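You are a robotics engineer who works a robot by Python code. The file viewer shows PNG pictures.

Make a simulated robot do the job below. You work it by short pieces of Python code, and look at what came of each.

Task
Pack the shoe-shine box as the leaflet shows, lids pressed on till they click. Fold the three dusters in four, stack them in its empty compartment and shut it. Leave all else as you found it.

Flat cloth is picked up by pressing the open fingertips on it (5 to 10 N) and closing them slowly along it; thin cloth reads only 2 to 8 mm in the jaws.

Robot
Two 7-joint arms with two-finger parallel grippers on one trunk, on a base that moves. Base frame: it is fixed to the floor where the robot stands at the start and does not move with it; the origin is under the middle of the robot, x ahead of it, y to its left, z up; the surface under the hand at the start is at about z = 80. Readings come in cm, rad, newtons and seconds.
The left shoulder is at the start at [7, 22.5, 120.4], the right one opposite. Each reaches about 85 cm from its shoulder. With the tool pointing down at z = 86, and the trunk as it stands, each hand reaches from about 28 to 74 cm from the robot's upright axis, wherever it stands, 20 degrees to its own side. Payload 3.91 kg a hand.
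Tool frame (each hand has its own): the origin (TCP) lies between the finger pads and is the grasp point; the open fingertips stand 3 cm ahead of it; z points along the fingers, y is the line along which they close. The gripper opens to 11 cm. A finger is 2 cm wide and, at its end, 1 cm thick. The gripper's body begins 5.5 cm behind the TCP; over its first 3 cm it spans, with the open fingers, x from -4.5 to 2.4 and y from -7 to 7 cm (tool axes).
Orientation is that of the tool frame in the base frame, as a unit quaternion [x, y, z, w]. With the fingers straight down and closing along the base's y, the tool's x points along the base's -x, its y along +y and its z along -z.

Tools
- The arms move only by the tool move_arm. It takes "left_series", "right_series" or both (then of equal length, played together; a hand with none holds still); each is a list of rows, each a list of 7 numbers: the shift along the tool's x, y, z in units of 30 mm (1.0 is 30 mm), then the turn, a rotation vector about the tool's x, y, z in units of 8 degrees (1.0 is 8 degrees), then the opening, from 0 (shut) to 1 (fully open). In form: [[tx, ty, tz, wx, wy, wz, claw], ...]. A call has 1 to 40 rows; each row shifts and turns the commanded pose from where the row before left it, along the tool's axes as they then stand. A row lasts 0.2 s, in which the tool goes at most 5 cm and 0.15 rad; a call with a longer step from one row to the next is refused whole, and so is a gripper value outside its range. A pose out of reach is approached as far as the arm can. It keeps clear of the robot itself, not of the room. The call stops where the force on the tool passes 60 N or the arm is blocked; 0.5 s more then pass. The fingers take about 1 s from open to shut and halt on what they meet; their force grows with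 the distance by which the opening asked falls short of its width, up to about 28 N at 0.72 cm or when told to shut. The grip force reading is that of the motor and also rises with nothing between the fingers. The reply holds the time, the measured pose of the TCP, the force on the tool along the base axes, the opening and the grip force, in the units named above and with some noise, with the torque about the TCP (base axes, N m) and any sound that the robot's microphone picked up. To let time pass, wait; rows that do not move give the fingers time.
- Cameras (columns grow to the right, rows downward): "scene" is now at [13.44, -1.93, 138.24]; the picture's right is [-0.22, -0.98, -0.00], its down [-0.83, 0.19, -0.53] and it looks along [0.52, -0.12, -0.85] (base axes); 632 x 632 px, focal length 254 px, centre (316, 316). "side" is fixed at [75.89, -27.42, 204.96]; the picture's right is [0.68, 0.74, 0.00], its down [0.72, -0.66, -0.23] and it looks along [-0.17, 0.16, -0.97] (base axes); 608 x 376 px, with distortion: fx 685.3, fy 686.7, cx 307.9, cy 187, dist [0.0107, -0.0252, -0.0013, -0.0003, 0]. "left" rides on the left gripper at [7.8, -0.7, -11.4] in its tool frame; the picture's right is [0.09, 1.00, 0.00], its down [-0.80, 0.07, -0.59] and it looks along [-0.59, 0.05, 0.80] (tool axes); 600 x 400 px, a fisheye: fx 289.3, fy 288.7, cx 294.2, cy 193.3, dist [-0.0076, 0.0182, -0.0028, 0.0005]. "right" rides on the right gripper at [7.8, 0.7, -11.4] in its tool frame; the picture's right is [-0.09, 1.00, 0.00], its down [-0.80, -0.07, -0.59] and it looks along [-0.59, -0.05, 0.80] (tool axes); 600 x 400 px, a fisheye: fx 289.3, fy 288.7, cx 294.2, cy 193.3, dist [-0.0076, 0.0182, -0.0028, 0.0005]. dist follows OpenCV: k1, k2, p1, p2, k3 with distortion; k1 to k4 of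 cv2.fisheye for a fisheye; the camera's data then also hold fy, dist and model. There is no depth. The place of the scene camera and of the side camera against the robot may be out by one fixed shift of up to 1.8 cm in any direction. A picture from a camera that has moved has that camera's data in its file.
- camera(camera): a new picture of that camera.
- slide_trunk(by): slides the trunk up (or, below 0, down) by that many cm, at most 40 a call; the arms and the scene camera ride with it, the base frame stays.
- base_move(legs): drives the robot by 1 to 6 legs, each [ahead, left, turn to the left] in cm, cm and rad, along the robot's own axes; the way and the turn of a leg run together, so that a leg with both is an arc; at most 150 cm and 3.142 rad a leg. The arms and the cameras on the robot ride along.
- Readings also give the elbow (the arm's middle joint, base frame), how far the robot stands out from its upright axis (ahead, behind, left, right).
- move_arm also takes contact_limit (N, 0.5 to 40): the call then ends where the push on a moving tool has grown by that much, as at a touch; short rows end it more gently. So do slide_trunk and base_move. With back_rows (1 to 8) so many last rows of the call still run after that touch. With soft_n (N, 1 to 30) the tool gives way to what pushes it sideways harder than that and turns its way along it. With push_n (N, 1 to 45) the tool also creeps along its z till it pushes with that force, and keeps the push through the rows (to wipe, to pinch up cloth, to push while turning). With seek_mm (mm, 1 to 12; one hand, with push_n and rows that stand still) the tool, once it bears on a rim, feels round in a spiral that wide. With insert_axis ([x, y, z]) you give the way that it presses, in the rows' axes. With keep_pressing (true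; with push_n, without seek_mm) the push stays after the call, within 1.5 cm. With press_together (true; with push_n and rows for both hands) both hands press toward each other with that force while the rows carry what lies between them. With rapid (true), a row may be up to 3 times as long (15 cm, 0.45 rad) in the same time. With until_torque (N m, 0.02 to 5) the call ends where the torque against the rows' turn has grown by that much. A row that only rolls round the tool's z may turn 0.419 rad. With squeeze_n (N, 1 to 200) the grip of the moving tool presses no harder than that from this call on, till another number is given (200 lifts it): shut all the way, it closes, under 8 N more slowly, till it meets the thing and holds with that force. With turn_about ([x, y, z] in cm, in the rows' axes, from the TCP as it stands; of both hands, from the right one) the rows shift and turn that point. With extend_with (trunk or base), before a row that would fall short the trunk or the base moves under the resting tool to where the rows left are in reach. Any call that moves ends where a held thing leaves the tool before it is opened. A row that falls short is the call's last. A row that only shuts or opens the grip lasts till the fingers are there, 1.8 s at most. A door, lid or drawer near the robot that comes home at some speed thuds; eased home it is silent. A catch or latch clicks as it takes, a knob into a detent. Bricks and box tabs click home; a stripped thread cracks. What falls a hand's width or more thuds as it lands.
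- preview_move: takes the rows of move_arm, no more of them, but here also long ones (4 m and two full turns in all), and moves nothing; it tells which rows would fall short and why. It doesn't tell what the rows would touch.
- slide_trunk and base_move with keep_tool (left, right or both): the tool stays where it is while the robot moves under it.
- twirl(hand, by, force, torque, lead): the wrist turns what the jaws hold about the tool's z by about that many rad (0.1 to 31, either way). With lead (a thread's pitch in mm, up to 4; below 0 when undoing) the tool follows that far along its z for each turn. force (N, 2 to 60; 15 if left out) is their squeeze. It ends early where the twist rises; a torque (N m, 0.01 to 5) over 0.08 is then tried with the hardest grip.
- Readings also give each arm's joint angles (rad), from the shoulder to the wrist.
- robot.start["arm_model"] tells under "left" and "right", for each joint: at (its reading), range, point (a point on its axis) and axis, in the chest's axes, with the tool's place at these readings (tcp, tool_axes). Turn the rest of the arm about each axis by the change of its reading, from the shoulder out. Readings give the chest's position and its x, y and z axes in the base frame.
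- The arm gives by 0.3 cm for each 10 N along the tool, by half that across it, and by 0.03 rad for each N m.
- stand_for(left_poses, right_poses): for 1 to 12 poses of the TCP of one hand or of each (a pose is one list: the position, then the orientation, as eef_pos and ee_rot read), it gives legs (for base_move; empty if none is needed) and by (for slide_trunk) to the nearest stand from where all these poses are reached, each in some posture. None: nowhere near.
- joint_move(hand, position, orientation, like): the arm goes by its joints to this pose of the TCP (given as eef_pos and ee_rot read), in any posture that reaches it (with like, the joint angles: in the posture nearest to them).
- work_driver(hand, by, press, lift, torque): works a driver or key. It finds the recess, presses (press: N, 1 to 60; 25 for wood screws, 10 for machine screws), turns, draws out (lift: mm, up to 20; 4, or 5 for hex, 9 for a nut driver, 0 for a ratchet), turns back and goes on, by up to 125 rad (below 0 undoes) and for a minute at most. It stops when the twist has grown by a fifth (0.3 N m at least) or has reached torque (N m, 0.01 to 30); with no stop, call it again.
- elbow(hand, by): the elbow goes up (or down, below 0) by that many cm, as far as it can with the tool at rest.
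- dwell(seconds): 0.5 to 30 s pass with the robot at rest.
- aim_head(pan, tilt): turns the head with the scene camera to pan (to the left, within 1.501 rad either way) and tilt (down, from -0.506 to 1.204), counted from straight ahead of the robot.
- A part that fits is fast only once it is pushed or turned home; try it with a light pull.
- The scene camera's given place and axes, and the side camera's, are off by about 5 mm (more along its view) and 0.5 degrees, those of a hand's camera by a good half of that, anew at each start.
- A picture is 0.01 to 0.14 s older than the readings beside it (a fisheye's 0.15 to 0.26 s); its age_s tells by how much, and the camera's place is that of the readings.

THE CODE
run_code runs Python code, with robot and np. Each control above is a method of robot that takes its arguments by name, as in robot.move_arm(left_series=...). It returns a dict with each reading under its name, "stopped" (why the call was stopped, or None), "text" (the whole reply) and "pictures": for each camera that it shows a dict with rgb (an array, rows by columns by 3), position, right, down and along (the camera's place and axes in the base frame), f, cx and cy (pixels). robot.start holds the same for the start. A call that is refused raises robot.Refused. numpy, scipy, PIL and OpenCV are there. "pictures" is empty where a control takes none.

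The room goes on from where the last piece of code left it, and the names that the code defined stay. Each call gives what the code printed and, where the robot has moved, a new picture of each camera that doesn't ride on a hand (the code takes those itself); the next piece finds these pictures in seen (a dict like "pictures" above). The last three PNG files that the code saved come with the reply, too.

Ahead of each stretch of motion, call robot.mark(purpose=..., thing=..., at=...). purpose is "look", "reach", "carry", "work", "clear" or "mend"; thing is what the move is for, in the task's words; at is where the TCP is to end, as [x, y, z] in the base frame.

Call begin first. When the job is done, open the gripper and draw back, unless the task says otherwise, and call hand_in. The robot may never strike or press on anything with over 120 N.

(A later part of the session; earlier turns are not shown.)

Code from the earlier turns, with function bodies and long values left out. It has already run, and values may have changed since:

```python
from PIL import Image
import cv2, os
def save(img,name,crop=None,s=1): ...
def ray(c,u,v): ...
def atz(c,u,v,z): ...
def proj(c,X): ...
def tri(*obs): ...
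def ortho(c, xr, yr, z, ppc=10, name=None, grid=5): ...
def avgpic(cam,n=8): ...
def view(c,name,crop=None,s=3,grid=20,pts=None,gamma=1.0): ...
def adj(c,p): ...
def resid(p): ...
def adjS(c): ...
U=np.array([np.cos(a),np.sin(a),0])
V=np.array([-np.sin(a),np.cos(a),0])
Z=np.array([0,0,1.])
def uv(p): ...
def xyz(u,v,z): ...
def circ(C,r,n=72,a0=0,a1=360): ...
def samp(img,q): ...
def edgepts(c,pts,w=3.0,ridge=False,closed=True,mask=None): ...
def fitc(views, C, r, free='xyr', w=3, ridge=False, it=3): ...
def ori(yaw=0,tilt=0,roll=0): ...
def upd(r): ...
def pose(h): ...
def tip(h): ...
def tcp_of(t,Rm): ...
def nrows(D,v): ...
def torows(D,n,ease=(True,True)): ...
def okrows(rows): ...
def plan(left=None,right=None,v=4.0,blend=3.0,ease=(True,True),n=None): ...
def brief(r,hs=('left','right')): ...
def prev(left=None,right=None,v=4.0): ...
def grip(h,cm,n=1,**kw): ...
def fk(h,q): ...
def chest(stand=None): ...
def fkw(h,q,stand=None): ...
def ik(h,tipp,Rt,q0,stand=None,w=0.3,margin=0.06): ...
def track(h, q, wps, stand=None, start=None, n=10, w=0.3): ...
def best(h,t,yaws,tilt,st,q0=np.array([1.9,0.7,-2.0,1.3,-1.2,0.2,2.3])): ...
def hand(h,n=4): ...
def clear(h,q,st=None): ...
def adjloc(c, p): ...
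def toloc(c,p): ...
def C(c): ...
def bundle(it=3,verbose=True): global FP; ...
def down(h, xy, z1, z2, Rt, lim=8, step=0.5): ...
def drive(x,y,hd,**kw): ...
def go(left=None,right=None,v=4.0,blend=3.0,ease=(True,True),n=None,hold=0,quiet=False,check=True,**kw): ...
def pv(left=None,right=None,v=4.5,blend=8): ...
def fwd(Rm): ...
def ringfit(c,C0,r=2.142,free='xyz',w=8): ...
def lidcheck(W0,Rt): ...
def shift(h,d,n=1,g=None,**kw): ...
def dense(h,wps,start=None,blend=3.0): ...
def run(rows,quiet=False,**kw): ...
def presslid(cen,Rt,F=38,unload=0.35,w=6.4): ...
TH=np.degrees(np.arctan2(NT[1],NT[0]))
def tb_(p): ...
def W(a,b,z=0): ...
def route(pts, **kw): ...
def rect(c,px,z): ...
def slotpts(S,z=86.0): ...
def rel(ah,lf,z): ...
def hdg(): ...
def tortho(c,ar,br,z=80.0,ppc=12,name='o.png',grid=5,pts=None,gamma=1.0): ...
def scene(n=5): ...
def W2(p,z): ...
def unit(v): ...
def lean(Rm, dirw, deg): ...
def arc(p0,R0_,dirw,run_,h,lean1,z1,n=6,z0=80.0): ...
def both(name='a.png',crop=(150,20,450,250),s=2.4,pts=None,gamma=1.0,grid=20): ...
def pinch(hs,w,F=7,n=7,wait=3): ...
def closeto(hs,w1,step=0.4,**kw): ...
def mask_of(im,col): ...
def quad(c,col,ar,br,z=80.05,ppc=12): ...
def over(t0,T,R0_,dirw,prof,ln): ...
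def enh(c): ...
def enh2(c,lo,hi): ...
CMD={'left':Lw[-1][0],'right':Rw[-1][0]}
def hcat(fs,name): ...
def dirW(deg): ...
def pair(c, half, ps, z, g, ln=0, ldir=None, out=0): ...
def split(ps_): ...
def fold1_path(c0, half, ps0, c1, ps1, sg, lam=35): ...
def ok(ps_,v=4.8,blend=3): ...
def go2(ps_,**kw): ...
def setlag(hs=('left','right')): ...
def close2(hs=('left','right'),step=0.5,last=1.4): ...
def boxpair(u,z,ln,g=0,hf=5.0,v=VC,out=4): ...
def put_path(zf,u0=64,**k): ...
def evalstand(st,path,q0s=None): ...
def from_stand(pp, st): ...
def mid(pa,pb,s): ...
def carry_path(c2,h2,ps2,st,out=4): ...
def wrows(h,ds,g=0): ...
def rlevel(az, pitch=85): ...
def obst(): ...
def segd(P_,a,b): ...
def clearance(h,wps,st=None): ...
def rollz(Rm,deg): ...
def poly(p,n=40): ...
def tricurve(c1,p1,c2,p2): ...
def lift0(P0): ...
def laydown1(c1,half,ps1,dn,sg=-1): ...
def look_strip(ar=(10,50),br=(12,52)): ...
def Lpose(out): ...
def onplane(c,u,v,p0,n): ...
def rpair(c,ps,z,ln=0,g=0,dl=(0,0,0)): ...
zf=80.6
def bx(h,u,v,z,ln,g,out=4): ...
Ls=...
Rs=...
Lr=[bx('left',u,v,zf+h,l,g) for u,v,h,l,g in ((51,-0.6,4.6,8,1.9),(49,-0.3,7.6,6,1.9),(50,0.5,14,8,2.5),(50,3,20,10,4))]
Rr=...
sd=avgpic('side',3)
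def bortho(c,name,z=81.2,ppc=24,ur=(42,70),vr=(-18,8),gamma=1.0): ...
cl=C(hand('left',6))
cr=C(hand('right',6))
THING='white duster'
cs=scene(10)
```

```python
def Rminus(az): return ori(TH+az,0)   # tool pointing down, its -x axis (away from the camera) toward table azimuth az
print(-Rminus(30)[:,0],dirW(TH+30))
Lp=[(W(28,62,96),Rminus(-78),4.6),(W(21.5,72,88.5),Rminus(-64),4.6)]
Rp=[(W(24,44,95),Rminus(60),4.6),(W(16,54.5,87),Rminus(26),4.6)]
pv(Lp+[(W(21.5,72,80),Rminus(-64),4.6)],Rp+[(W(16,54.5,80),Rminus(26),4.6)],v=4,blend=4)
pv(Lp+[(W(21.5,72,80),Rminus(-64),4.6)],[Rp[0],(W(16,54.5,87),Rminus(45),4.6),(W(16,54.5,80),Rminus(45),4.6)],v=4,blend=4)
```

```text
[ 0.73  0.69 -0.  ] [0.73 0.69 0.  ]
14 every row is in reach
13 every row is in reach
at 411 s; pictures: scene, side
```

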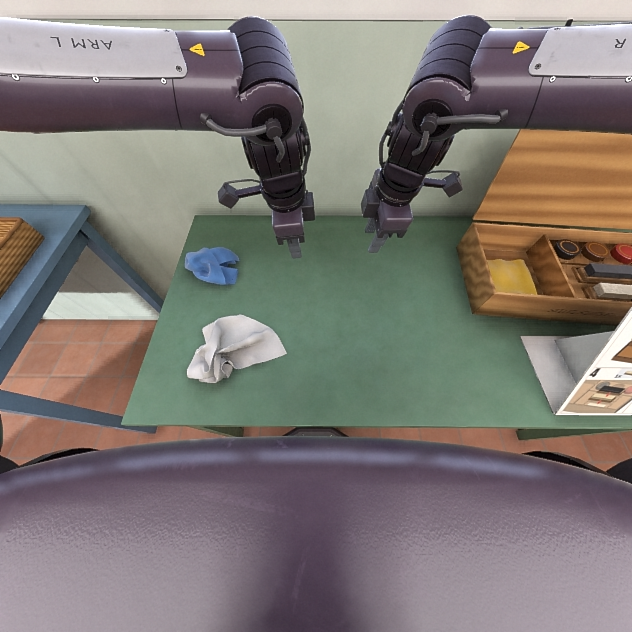

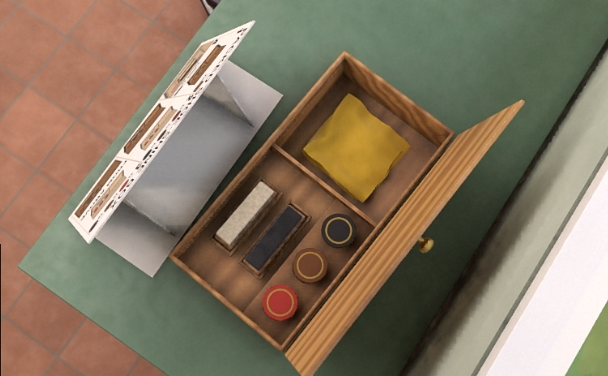

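```python
cs0=cs
go(left=Lp,right=Rp,v=4,blend=5)
cl=C(hand('left',5)); cr=C(hand('right',5))
tortho(enh2(cl,40,250),(10,30),(62,80),80.15,36,'_l.png',grid=2); tortho(enh2(cr,40,250),(8,28),(48,66),80.15,36,'_r.png',grid=2); hcat(['_l.png','_r.png'],'a.png')
view(enh2(cl,40,250),'l.png',(150,40,400,240),4.5,10)
```

```text
left tip [19.51 78.75 88.46] z [-0. -0. -1.] F [0.9, -0.1, -0.3] M [-0.08, 0.31, -0.14] w 4.69 g 0.0 elb [-3.1, 93.3, 128.5]
right tip [18.26 60.43 87.01] z [-0. -0. -1.] F [-0.1, 1.5, 0.6] M [-0.25, 0.02, 0.04] w 4.56 g 0.0 elb [24.8, 33.8, 125.3]
t 414.0 stopped None ["left joints allow a turn about the tool's z of: [4.363, -1.571]", "right joints allow a turn about the tool's z of: [0.175, -2.967]"]
at 414 s; pictures: scene, side, a.png, l.png
```

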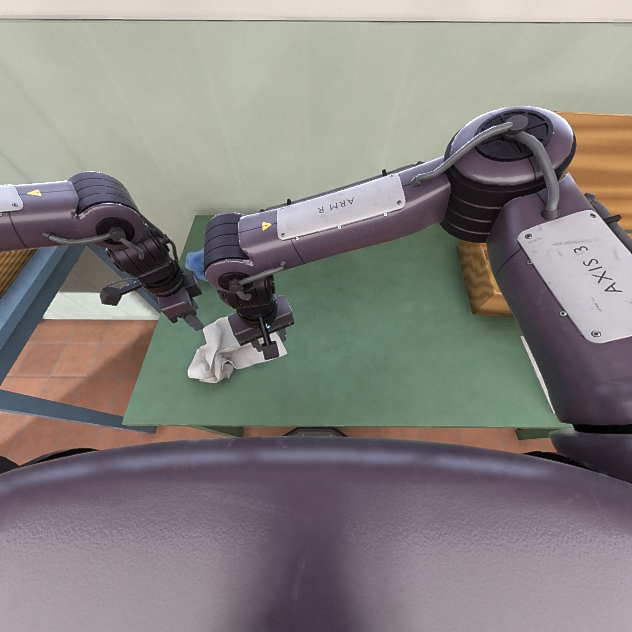

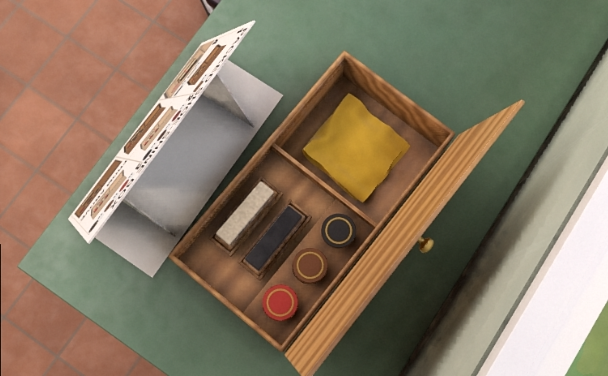

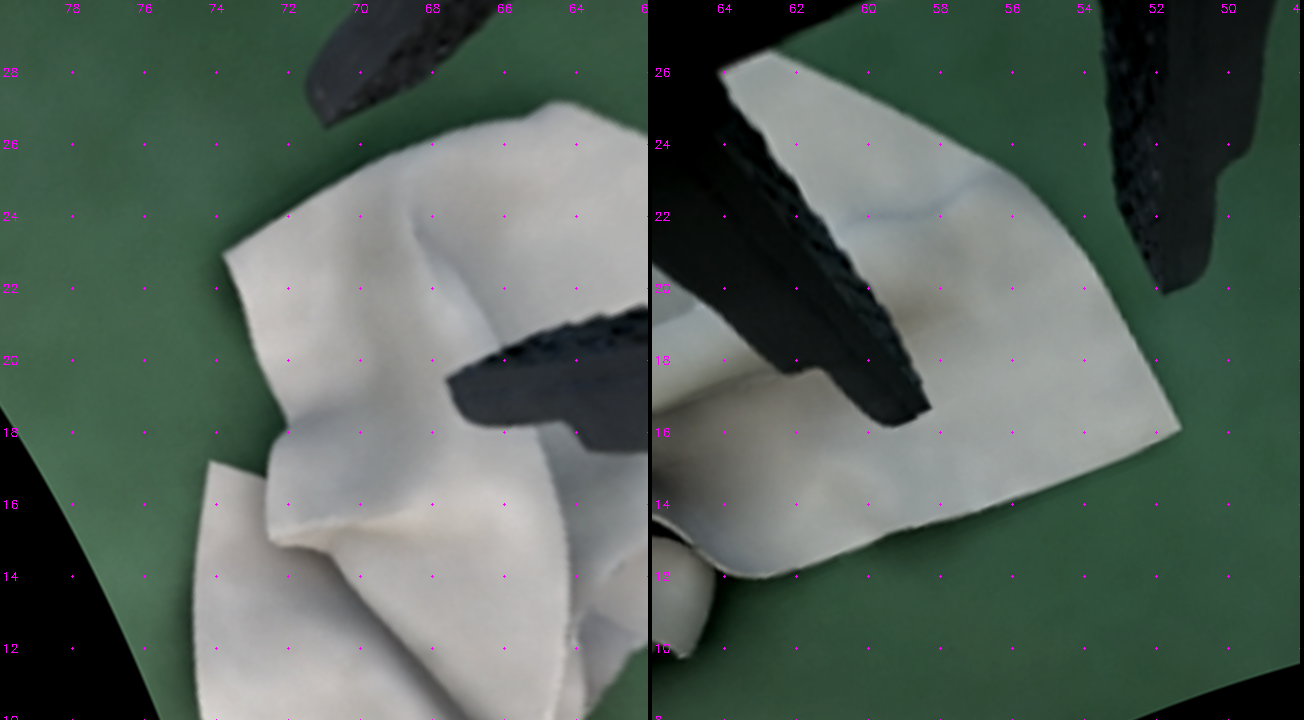

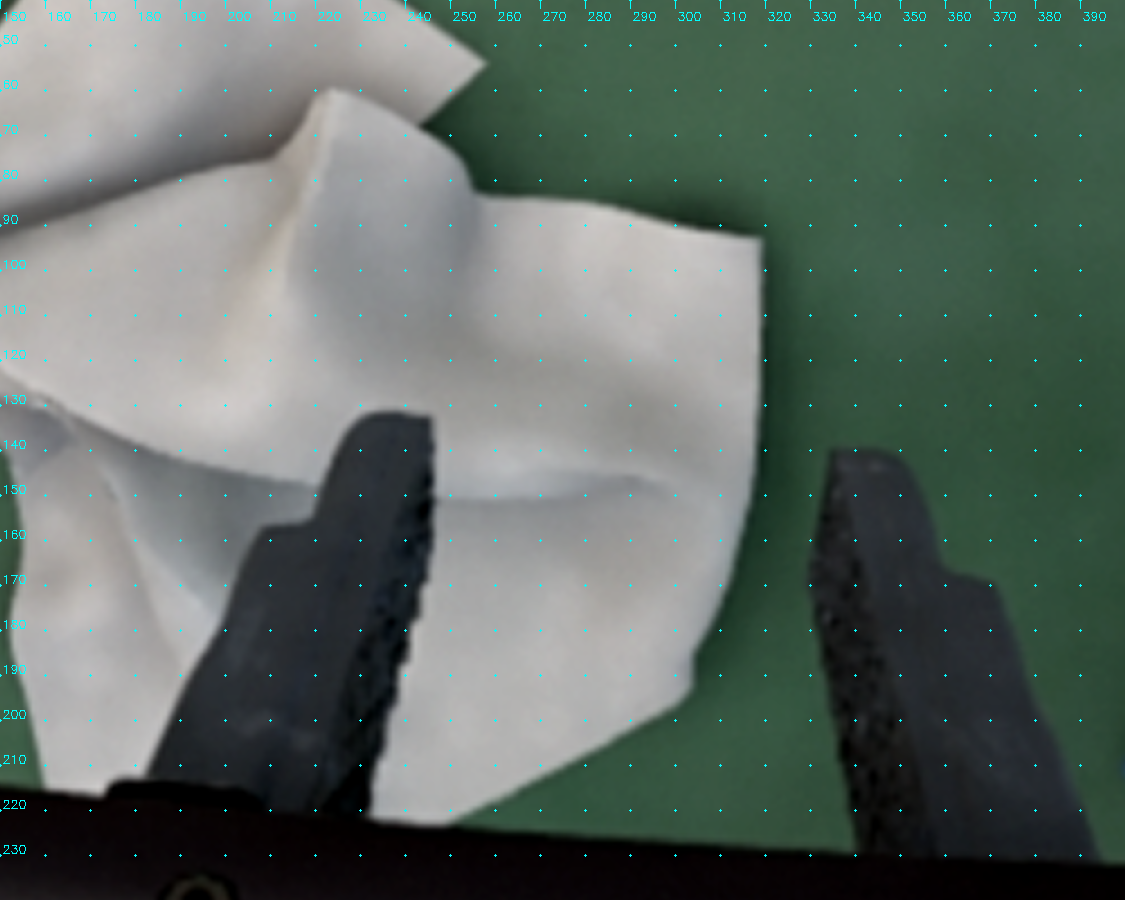

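```python
pL=W(20.85,71.7,79.97); pR=W(16.2,54.55,79.97); RwL=Rminus(-66); RwR=Rminus(25)
go(left=[(pL+Z*3,RwL,4.5),(pL,RwL,4.5)],right=[(pR+Z*3,RwR,4.5),(pR,RwR,4.5)],v=2.2,blend=1.5)
CMD['left']=pL; CMD['right']=pR
closeto(['left','right'],1.5,0.75,quiet=True); run({'left_series':[[0]*7],'right_series':[[0]*7]})
cl,cr=both('a.png',(190,60,400,240),4)
```

```text
left tip [19.08 78.23 80.25] z [ 0.  0. -1.] F [-2.2, -0.7, 7.5] M [0.33, -0.11, -0.04] w 4.39 g 0.1 elb [-1.5, 93.3, 122.9]
right tip [18.53 60.56 80.17] z [ 0.  0. -1.] F [-0.6, 2.0, 6.0] M [-0.27, -0.02, 0.04] w 4.44 g 0.0 elb [24.5, 34.9, 121.5]
t 416.1 stopped None ["left joints allow a turn about the tool's z of: [4.363, -1.745]", "right joints allow a turn about the tool's z of: [0.349, -2.094]"]
left tip [19.18 78.24 80.26] z [ 0.01  0.   -1.  ] F [-1.2, 1.8, 10.1] M [-0.02, -0.18, 0.05] w 0.24 g 28.0 elb [-1.5, 93.3, 122.9]
right tip [18.59 60.59 80.17] z [-0.  0. -1.] F [-0.7, 2.1, 5.3] M [-0.29, -0.09, -0.01] w 0.24 g 28.3 elb [24.5, 34.8, 121.4]
t 420.6 stopped None ["left joints allow a turn about the tool's z of: [4.363, -1.745]", "right joints allow a turn about the tool's z of: [0.349, -2.094]"]
at 421 s; pictures: scene, side, a.png
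```

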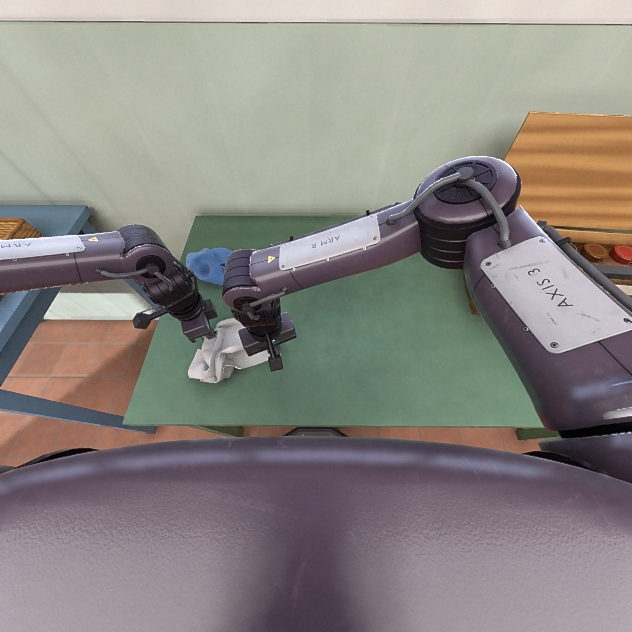

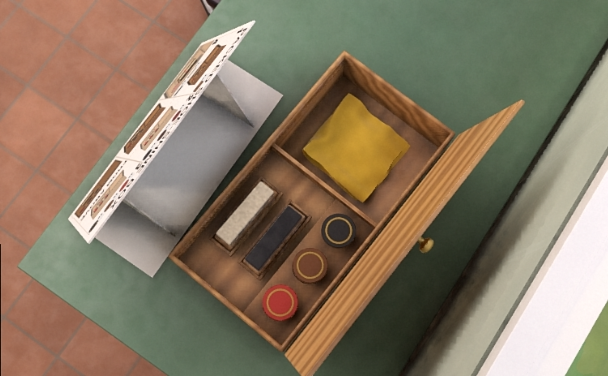

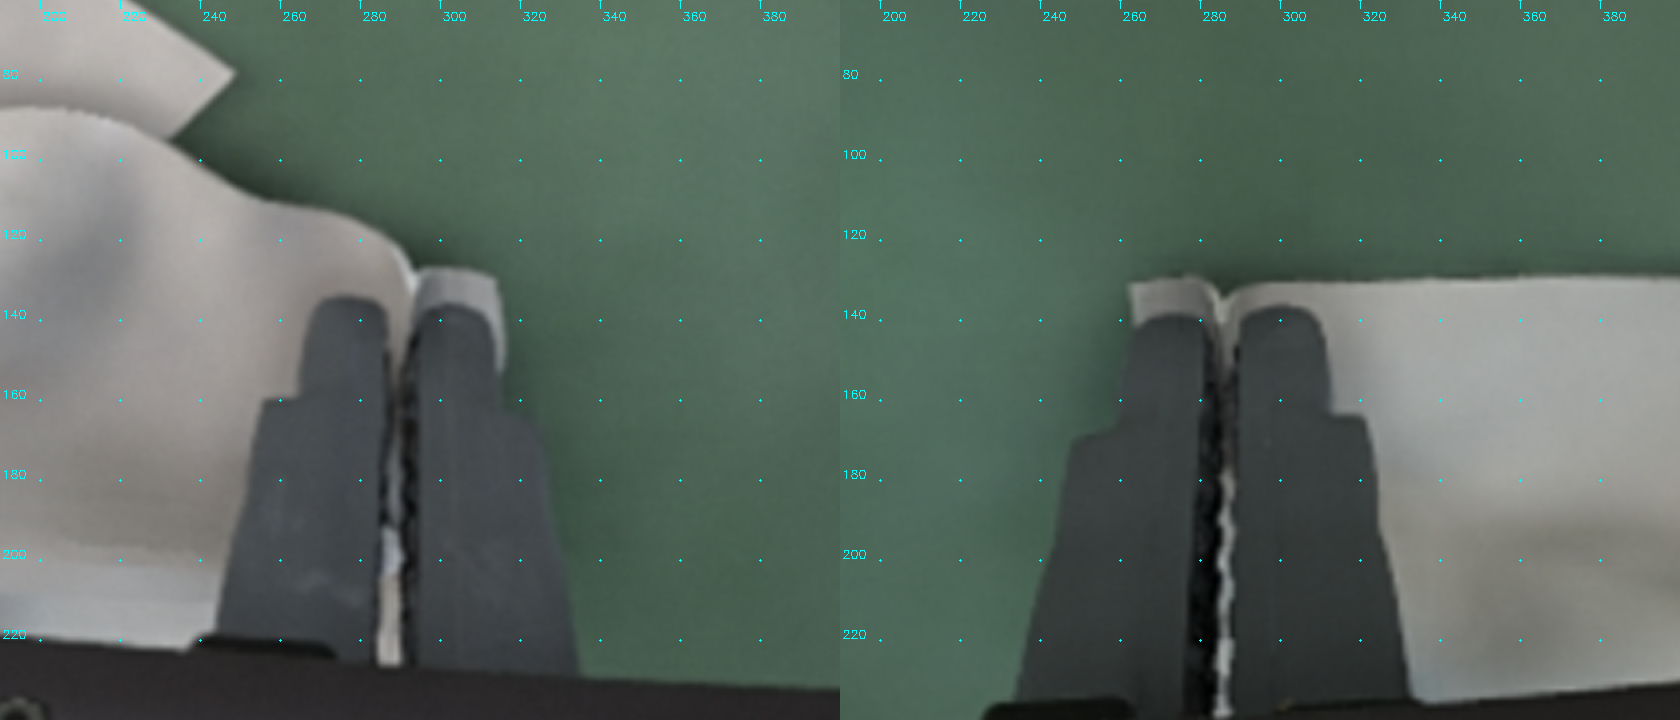

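```python
psW=TH-4; cW=W(44,44,80)
robot.mark(purpose='work',thing='white duster (spread it by two corners)',at=list(tcp_of(*pair(cW,13,psW,116,0,35)[0][:2])))
setlag()
Lp=[(pL+Z*5,RwL,0),(W(24,70,96),Rminus(-80),0),pair(W(33,51,80),12.5,TH-6,108,0,20)[0],pair(cW,13.0,psW,116,0,36)[0]]
Rp=[(pR+Z*5,RwR,0),(W(20,49,96),Rminus(55),0),pair(W(33,51,80),12.5,TH-6,108,0,20)[1],pair(cW,13.0,psW,116,0,36)[1]]
go(left=Lp,right=Rp,v=2.8,blend=6,hold=2)
cs=scene(3); view(cs,'s.png',(210,90,420,310),4,0)
cl,cr=both('a.png',(100,0,500,260),2.1)
```

```text
left tip [ 46.21  69.19 116.  ] z [ 0.58  0.09 -0.81] F [-0.8, -4.7, 0.5] M [0.19, 0.1, -0.29] w 0.24 g 27.9 elb [4.9, 82.7, 139.2]
right tip [ 50.2   44.06 116.24] z [ 0.58  0.1  -0.81] F [-1.7, 6.1, 0.2] M [-0.13, -0.22, -0.02] w 0.24 g 27.7 elb [19.2, 15.51, 141.8]
t 426.1 stopped None ["left joints allow a turn about the tool's z of: [4.189, -2.094]", "right joints allow a turn about the tool's z of: [1.92, -4.363]"]
at 427 s; pictures: scene, side, s.png, a.png
```

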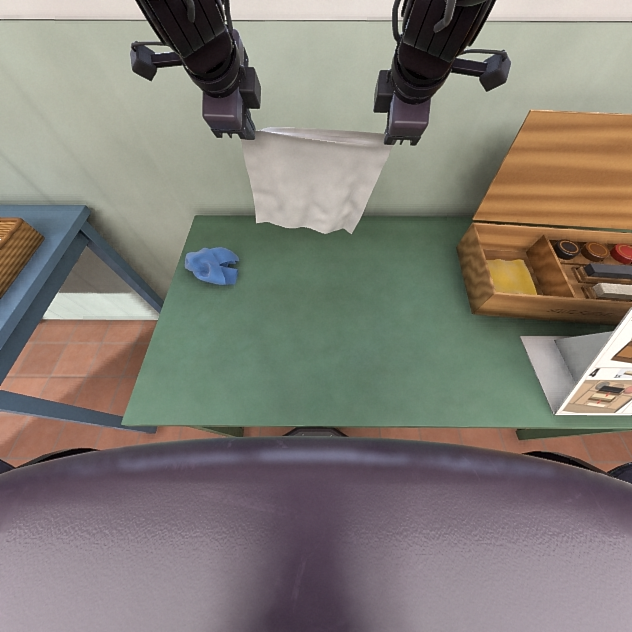

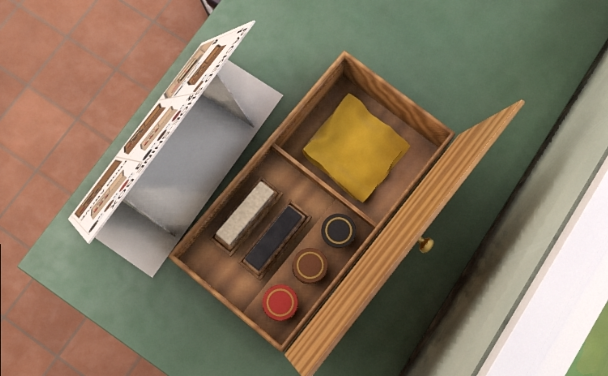

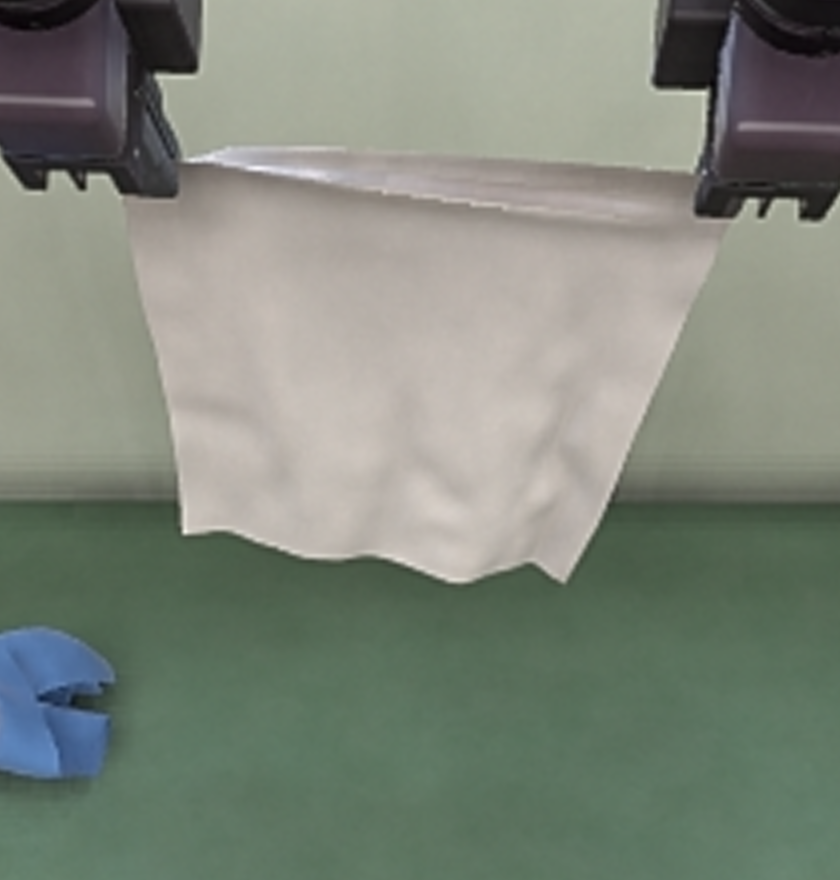

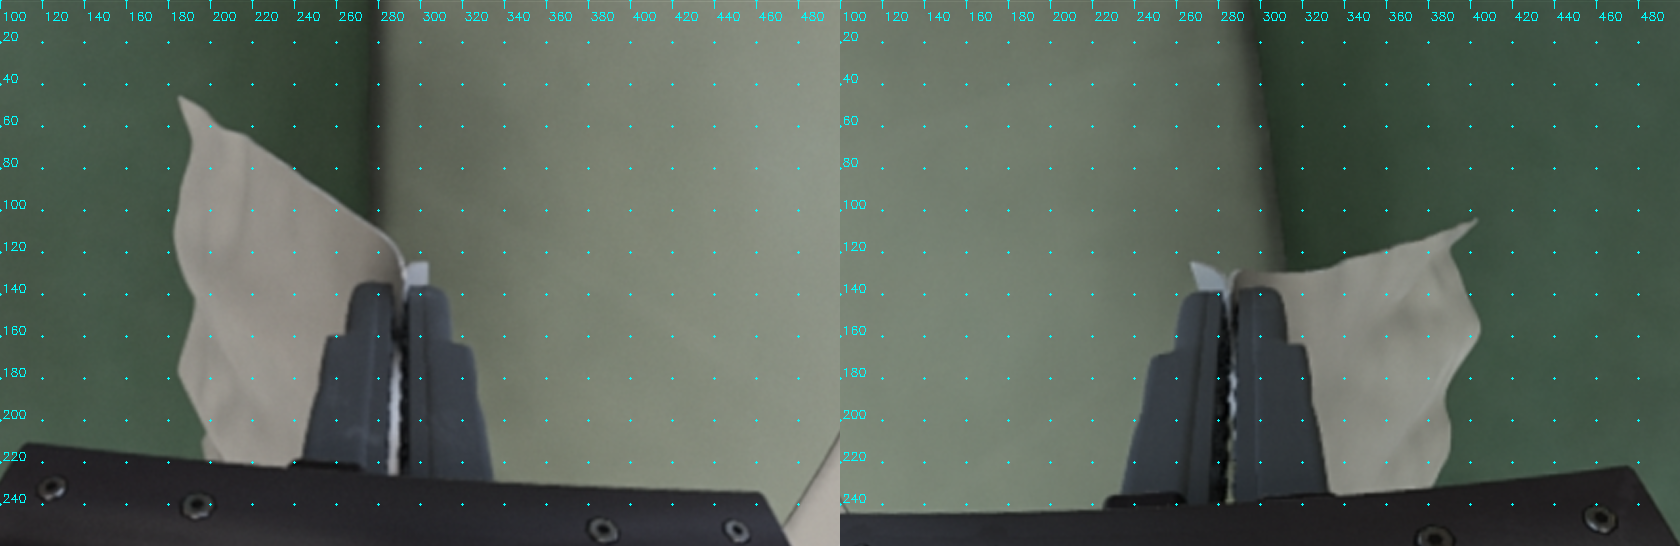

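```python
for o in (((cs,256,223.5),(cl,185,45)),((cs,351.5,235.5),(cr,404,103))):
    X,e=tri(*o); print(tb_(X),X[2],e)
dY=dirW(psW); hw=12.65
lay=[pair(cW+dY*x,hw,psW,z,0,l) for x,z,l in ((0.5,104.5,32),(-7,97.5,28),(-17,89.5,20),(-28.5,81.3,14))]
rel_=[pair(cW-dY*31,hw,psW,84.5,2.5,8),pair(cW-dY*28,12.2,psW,88.5,4.5,0),pair(cW-dY*18,11.3,psW,88,4.7,0)]
print(ok(lay+rel_,v=2.5))
go2(lay,v=2.2,blend=5)
robot.mark(purpose='clear',thing=THING,at=list(tcp_of(*rel_[-1][0][:2])))
run({'left_series':[[0,0,0,0,0,0,1.8/11]],'right_series':[[0,0,0,0,0,0,1.8/11]]},quiet=True)
go2(rel_,v=3,blend=3)
cl=C(hand('left',3)); cr=C(hand('right',3)); cs=scene()
tortho(cs,(4,50),(20,70),80.0,15,'s.png')
tortho(cl,(6,46),(38,66),80.1,20,'_l.png',grid=2); tortho(cr,(6,46),(22,50),80.1,20,'_r.png',grid=2); hcat(['_l.png','_r.png'],'a.png')
```

```text
[45.7  59.76 95.32] 95.32 [0.18 0.18]
[44.07 35.27 92.69] 92.69 [0.1 0.1]
OK
left tip [17.53 64.61 81.36] z [ 0.24  0.04 -0.97] F [1.5, -3.3, 1.8] M [-0.01, 0.3, -0.09] w 0.24 g 27.3 elb [6.2, 88.6, 123.6]
right tip [21.81 39.57 81.37] z [ 0.24  0.04 -0.97] F [0.1, 5.6, 1.4] M [-0.13, 0.1, 0.09] w 0.24 g 27.8 elb [26.9, 17.8, 126.3]
t 432.9 stopped None ["left joints allow a turn about the tool's z of: [4.538, -1.745]", "right joints allow a turn about the tool's z of: [1.396, -4.887]"]
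left tip [28.36 64.87 88.04] z [ 0. -0. -1.] F [0.0, -0.3, 1.9] M [0.05, 0.01, 0.02] w 4.54 g 0.0 elb [9.5, 84.6, 127.7]
right tip [32.04 42.63 88.01] z [ 0. -0. -1.] F [-1.8, 1.7, -1.5] M [-0.18, -0.39, -0.21] w 4.54 g 0.0 elb [26.0, 17.2, 130.2]
t 436.7 stopped None ["left joints allow a turn about the tool's z of: [4.363, -1.92]", "right joints allow a turn about the tool's z of: [1.745, -4.538]"]
at 437 s; pictures: scene, side, s.png, a.png
```

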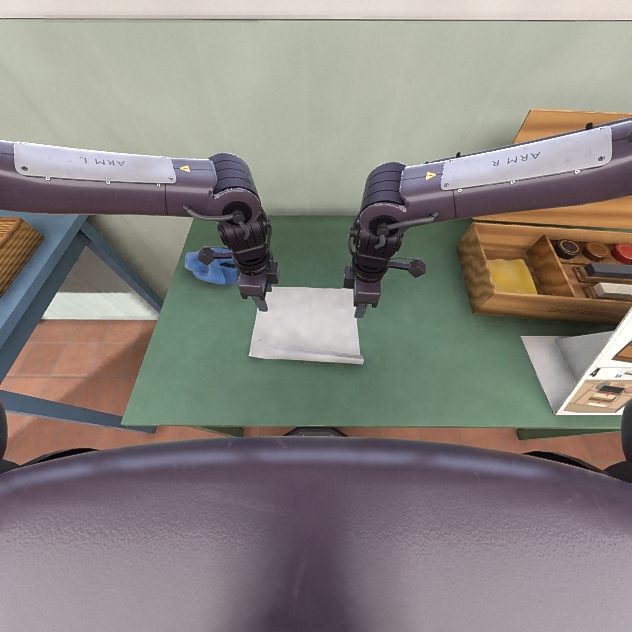

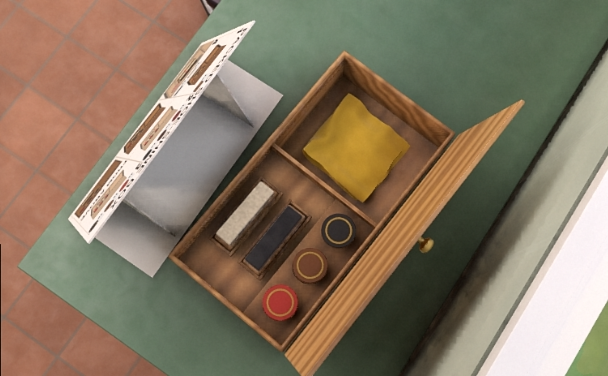

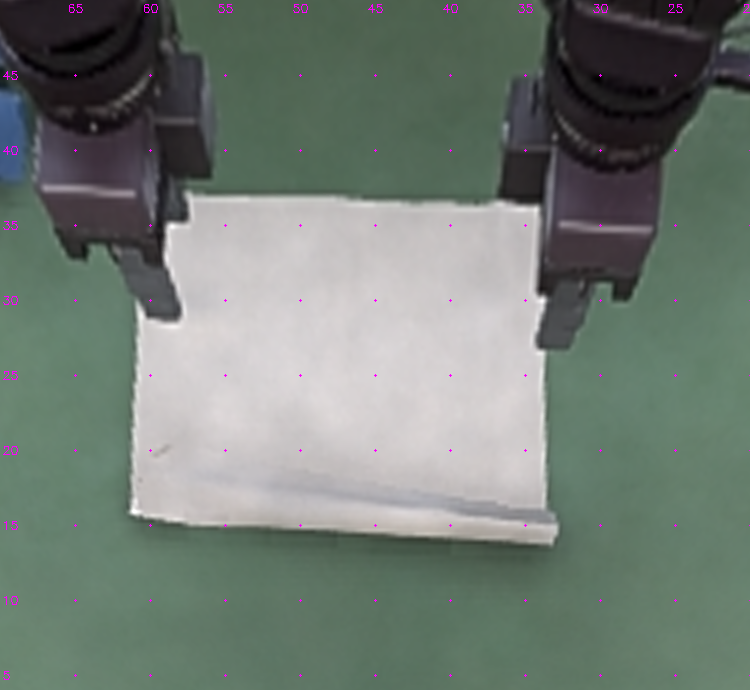

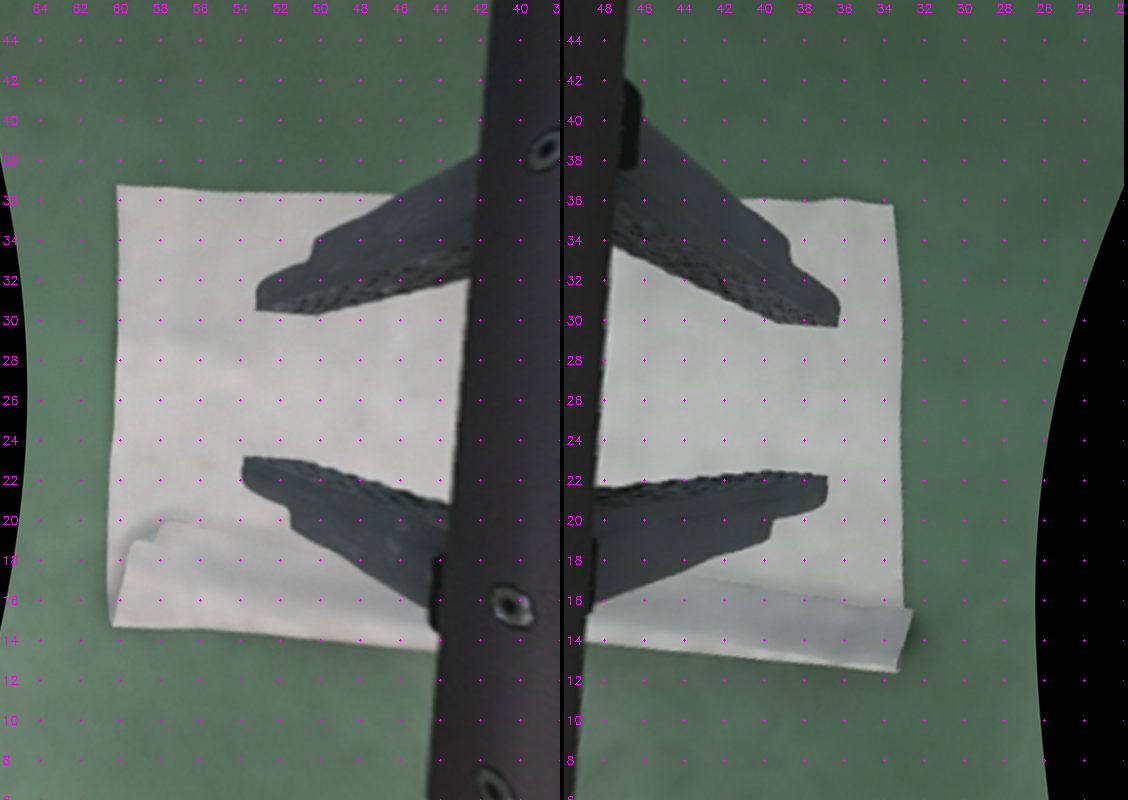

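```python
def fold1_path(c0,half,ps0,c1,ps1,sg,lam=35,L=12.8):
    d=sg*dirW(ps1); up=[pair(c0,half,ps0,88,0),pair(c0,half,ps0,82.7+L,0)]
    n=max(1,int(abs(ps1-ps0)/12))
    for s in np.linspace(0,1,n+1)[1:]: up.append(pair(c0+(c1-c0)*s,half,ps0+(ps1-ps0)*s,83.2+L,0))
    k=L/12.8
    dn=[pair(c1+d*x,half,ps1,80+h,0,lam*l,-d) for x,h,l in ((1,13*k,0.2),(5,10.5*k,0.5),(11,6*k,0.9),(16,1.5,1))]
    return up,dn
ml=W(23.05,57.9,80); mr=W(22.42,35.6,80); c0=(ml+mr)/2; half=np.linalg.norm(ml-mr)/2
ps0=np.degrees(np.arctan2(*(ml-mr)[1::-1]))-90; ps1=52.6; c1=W(38,48,80)
up,dn=fold1_path(c0,half,ps0,c1,ps1,-1,35,11.7)
print(ps0,half,ok([pair(c0,half,ps0,81,0)]+up+dn))
robot.mark(purpose='reach',thing='white duster (middle line)',at=list(tcp_of(*pair(c0,half,ps0,80,4.4)[0][:2])))
go2([pair(c0,half,ps0,82.5,4.4),pair(c0,half,ps0,79.97,4.4)],v=2.2,blend=1.5)
def close3(hs=('left','right')):
    closeto(list(hs),1.5,0.75,quiet=True); return run({h+'_series':[[0]*7] for h in hs})
close3()
cl,cr=both('a.png',(170,40,430,250),3.2)
```

```text
11.868769930509686 11.154448664098101 OK
left tip [24.3  65.38 80.17] z [-0.  0. -1.] F [-0.8, -0.7, 9.8] M [0.23, 0.12, -0.04] w 4.32 g 0.0 elb [9.4, 85.5, 123.6]
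right tip [29.   43.66 80.16] z [ 0.  0. -1.] F [-1.0, 1.4, 8.3] M [-0.56, -0.3, -0.06] w 4.37 g 0.5 elb [27.21, 19.8, 125.6]
t 439.2 stopped None ["left joints allow a turn about the tool's z of: [4.363, -1.92]", "right joints allow a turn about the tool's z of: [1.745, -4.538]"]
left tip [24.28 65.35 80.19] z [-0.    0.01 -1.  ] F [0.2, -0.8, 8.3] M [0.27, 0.36, -0.01] w 0.48 g 3.1 elb [9.5, 85.4, 123.6]
right tip [28.89 43.66 80.16] z [ 0.  0. -1.] F [-0.7, 2.2, 7.2] M [-0.18, -0.01, -0.08] w 0.44 g 4.4 elb [27.2, 19.7, 125.6]
t 447.5 stopped None ["left joints allow a turn about the tool's z of: [4.363, -1.92]", "right joints allow a turn about the tool's z of: [1.745, -4.538]"]
at 448 s; pictures: scene, side, a.png
```

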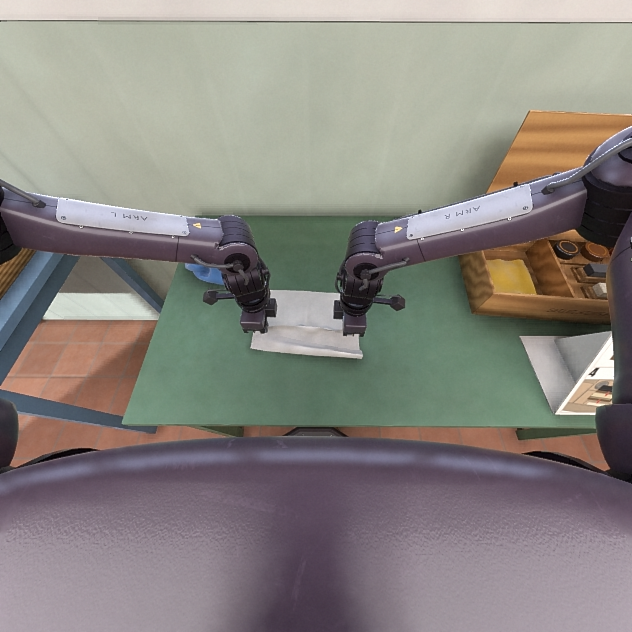

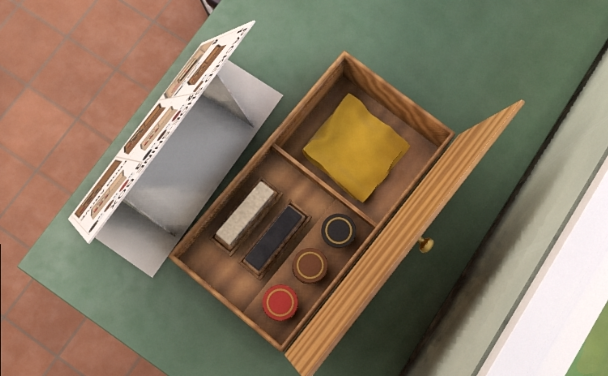

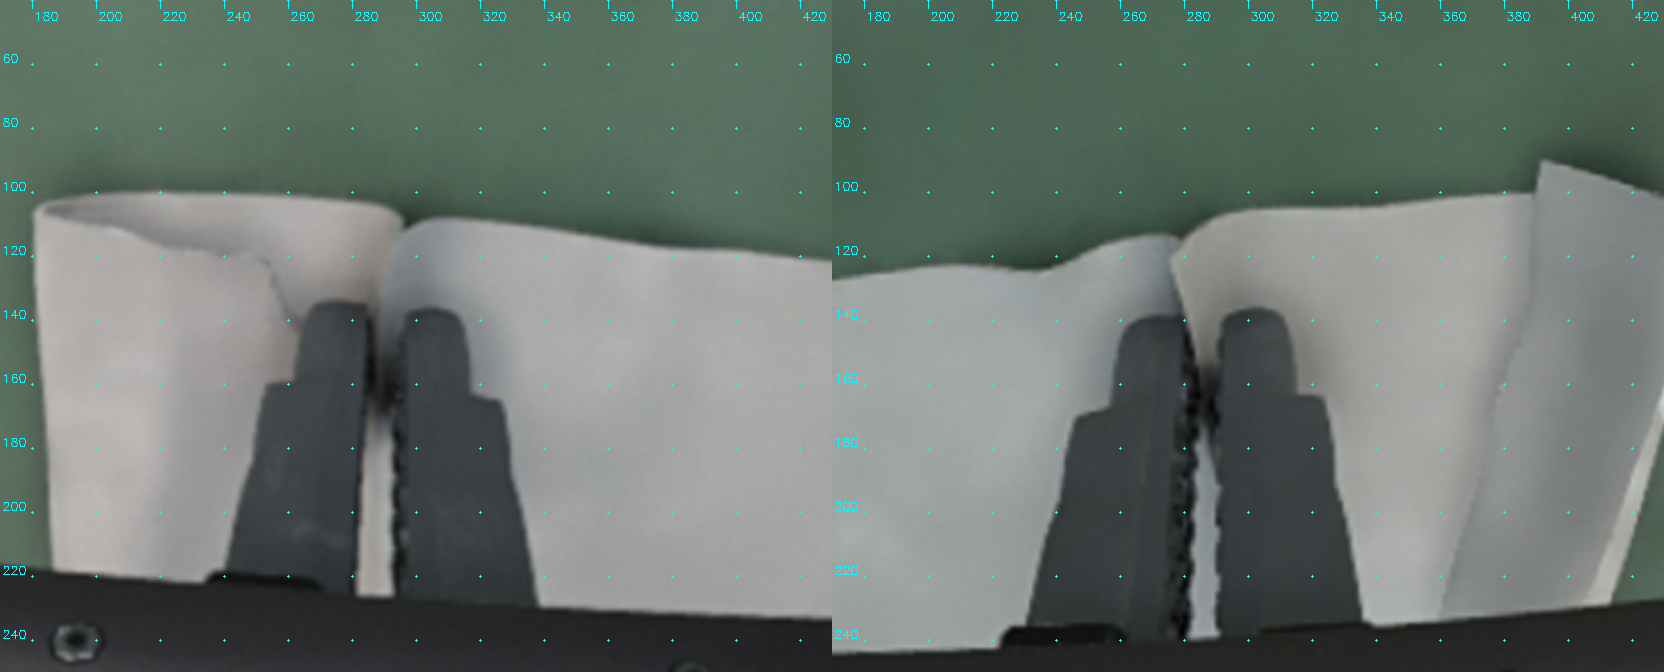

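```python
robot.mark(purpose='work',thing='white duster (first fold)',at=list(tcp_of(*dn[-1][0][:2])))
lift0(pair(c0,half,ps0,80,0))
go2(up,v=2.6,blend=4)
cl,cr=both('a.png',(220,20,360,170),5)
cs=scene(3); view(cs,'s.png',(220,200,380,320),6,0)
```

```text
left tip [24.34 65.44 80.75] z [-0. -0. -1.] F [0.3, 0.6, 1.5] M [0.09, 0.12, 0.04] w 0.22 g 27.9 elb [9.2, 85.8, 123.9]
right tip [28.89 43.65 80.77] z [-0.  0. -1.] F [-0.7, 1.3, -0.8] M [-0.15, -0.14, -0.02] w 0.24 g 27.6 elb [27.2, 19.4, 125.9]
t 449.3 stopped None ["left joints allow a turn about the tool's z of: [4.363, -1.92]", "right joints allow a turn about the tool's z of: [1.745, -4.538]"]
left tip [32.27 66.12 94.9 ] z [ 0.   -0.01 -1.  ] F [-1.8, -2.0, 1.5] M [0.28, -0.2, -0.09] w 0.22 g 28.2 elb [9.3, 83.2, 131.7]
right tip [50.18 52.45 94.86] z [-0.01 -0.   -1.  ] F [-0.9, 3.2, -0.1] M [-0.45, -0.26, 0.02] w 0.24 g 28.2 elb [23.4, 36.0, 127.3]
t 453.9 stopped None ["left joints allow a turn about the tool's z of: [5.061, -1.222]", "right joints allow a turn about the tool's z of: [2.967, -3.316]"]
at 455 s; pictures: scene, side, a.png, s.png
```

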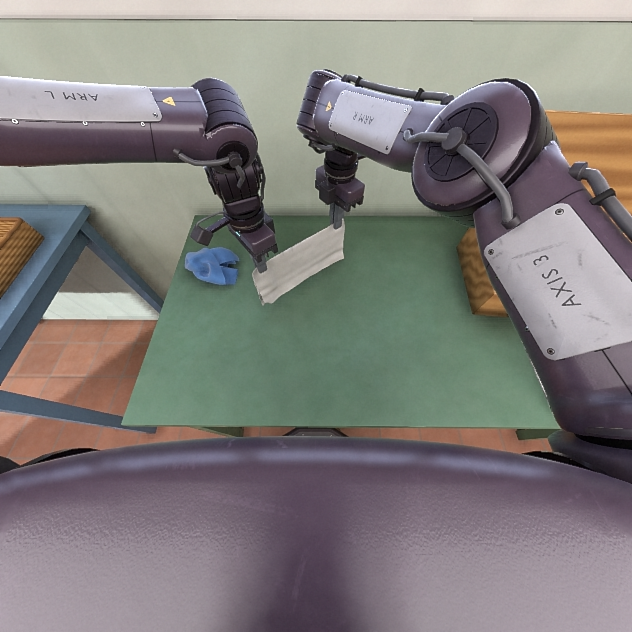

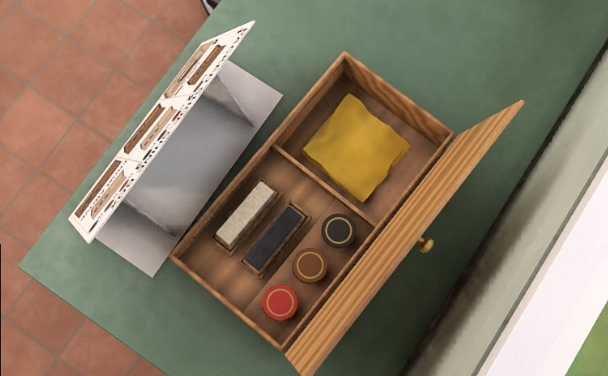

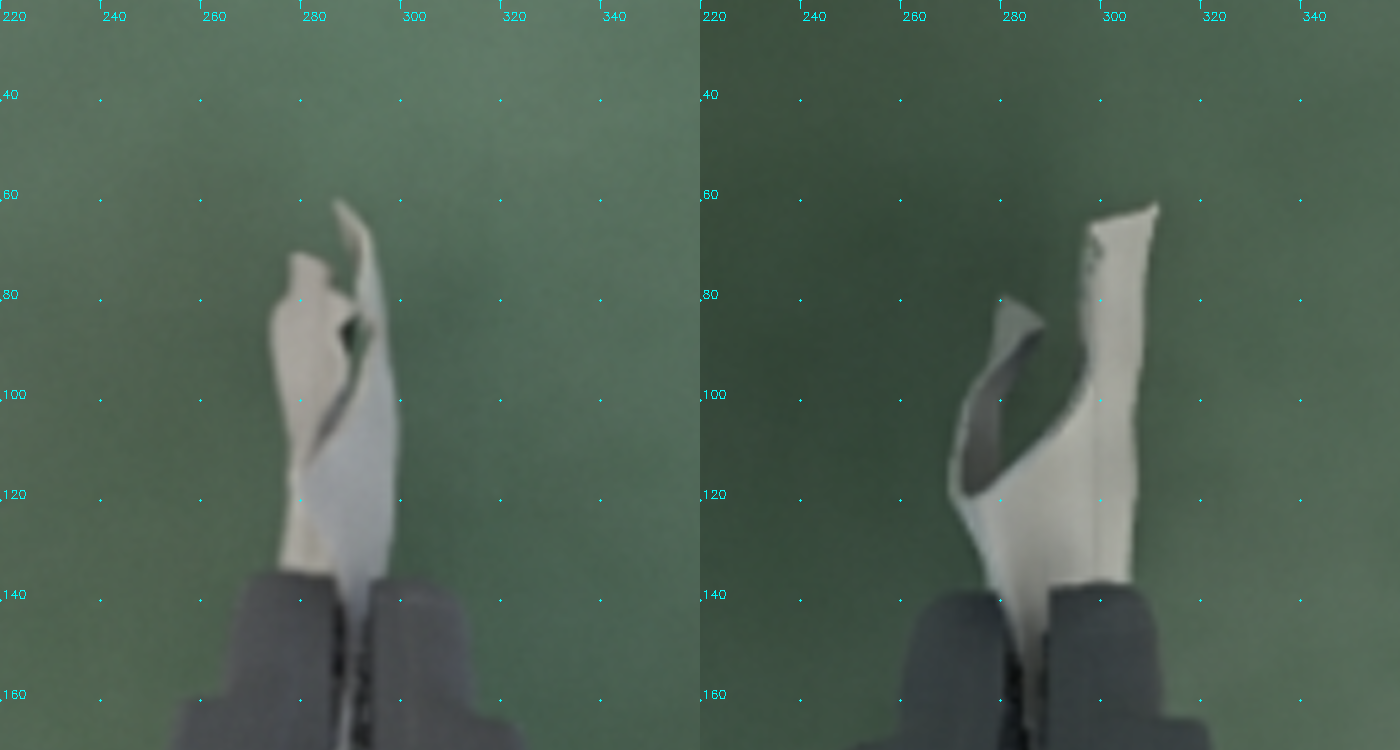

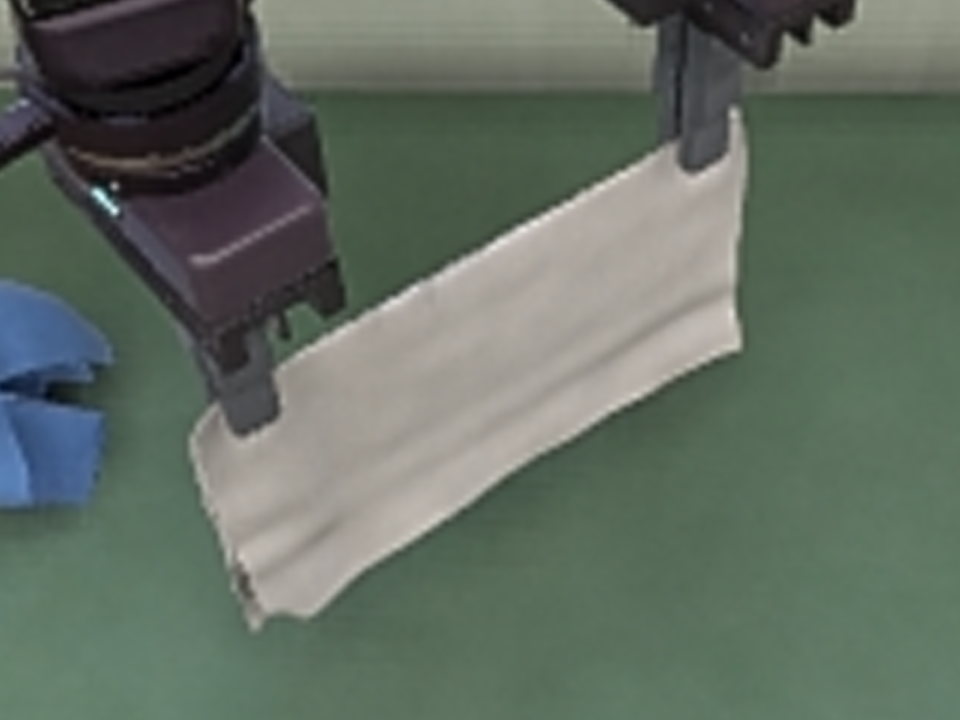

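```python
laydown1(c1,half,ps1,dn)
cl,cr,cs=look_strip((10,50),(22,62))
```

```text
left tip [40.19 57.86 90.08] z [-0.07 -0.08 -0.99] F [1.1, -1.6, 1.4] M [0.28, 0.11, -0.08] w 4.52 g 0.0 elb [15.5, 71.6, 129.3]
right tip [29.89 44.4  90.04] z [ 0.06  0.08 -0.99] F [-0.6, 1.2, 0.7] M [-0.14, -0.14, 0.05] w 4.56 g 0.0 elb [26.2, 14.2, 126.6]
t 464.8 stopped None ["left joints allow a turn about the tool's z of: [3.491, -2.967]", "right joints allow a turn about the tool's z of: [0.698, -5.585]"]
at 465 s; pictures: scene, side, a.png
```

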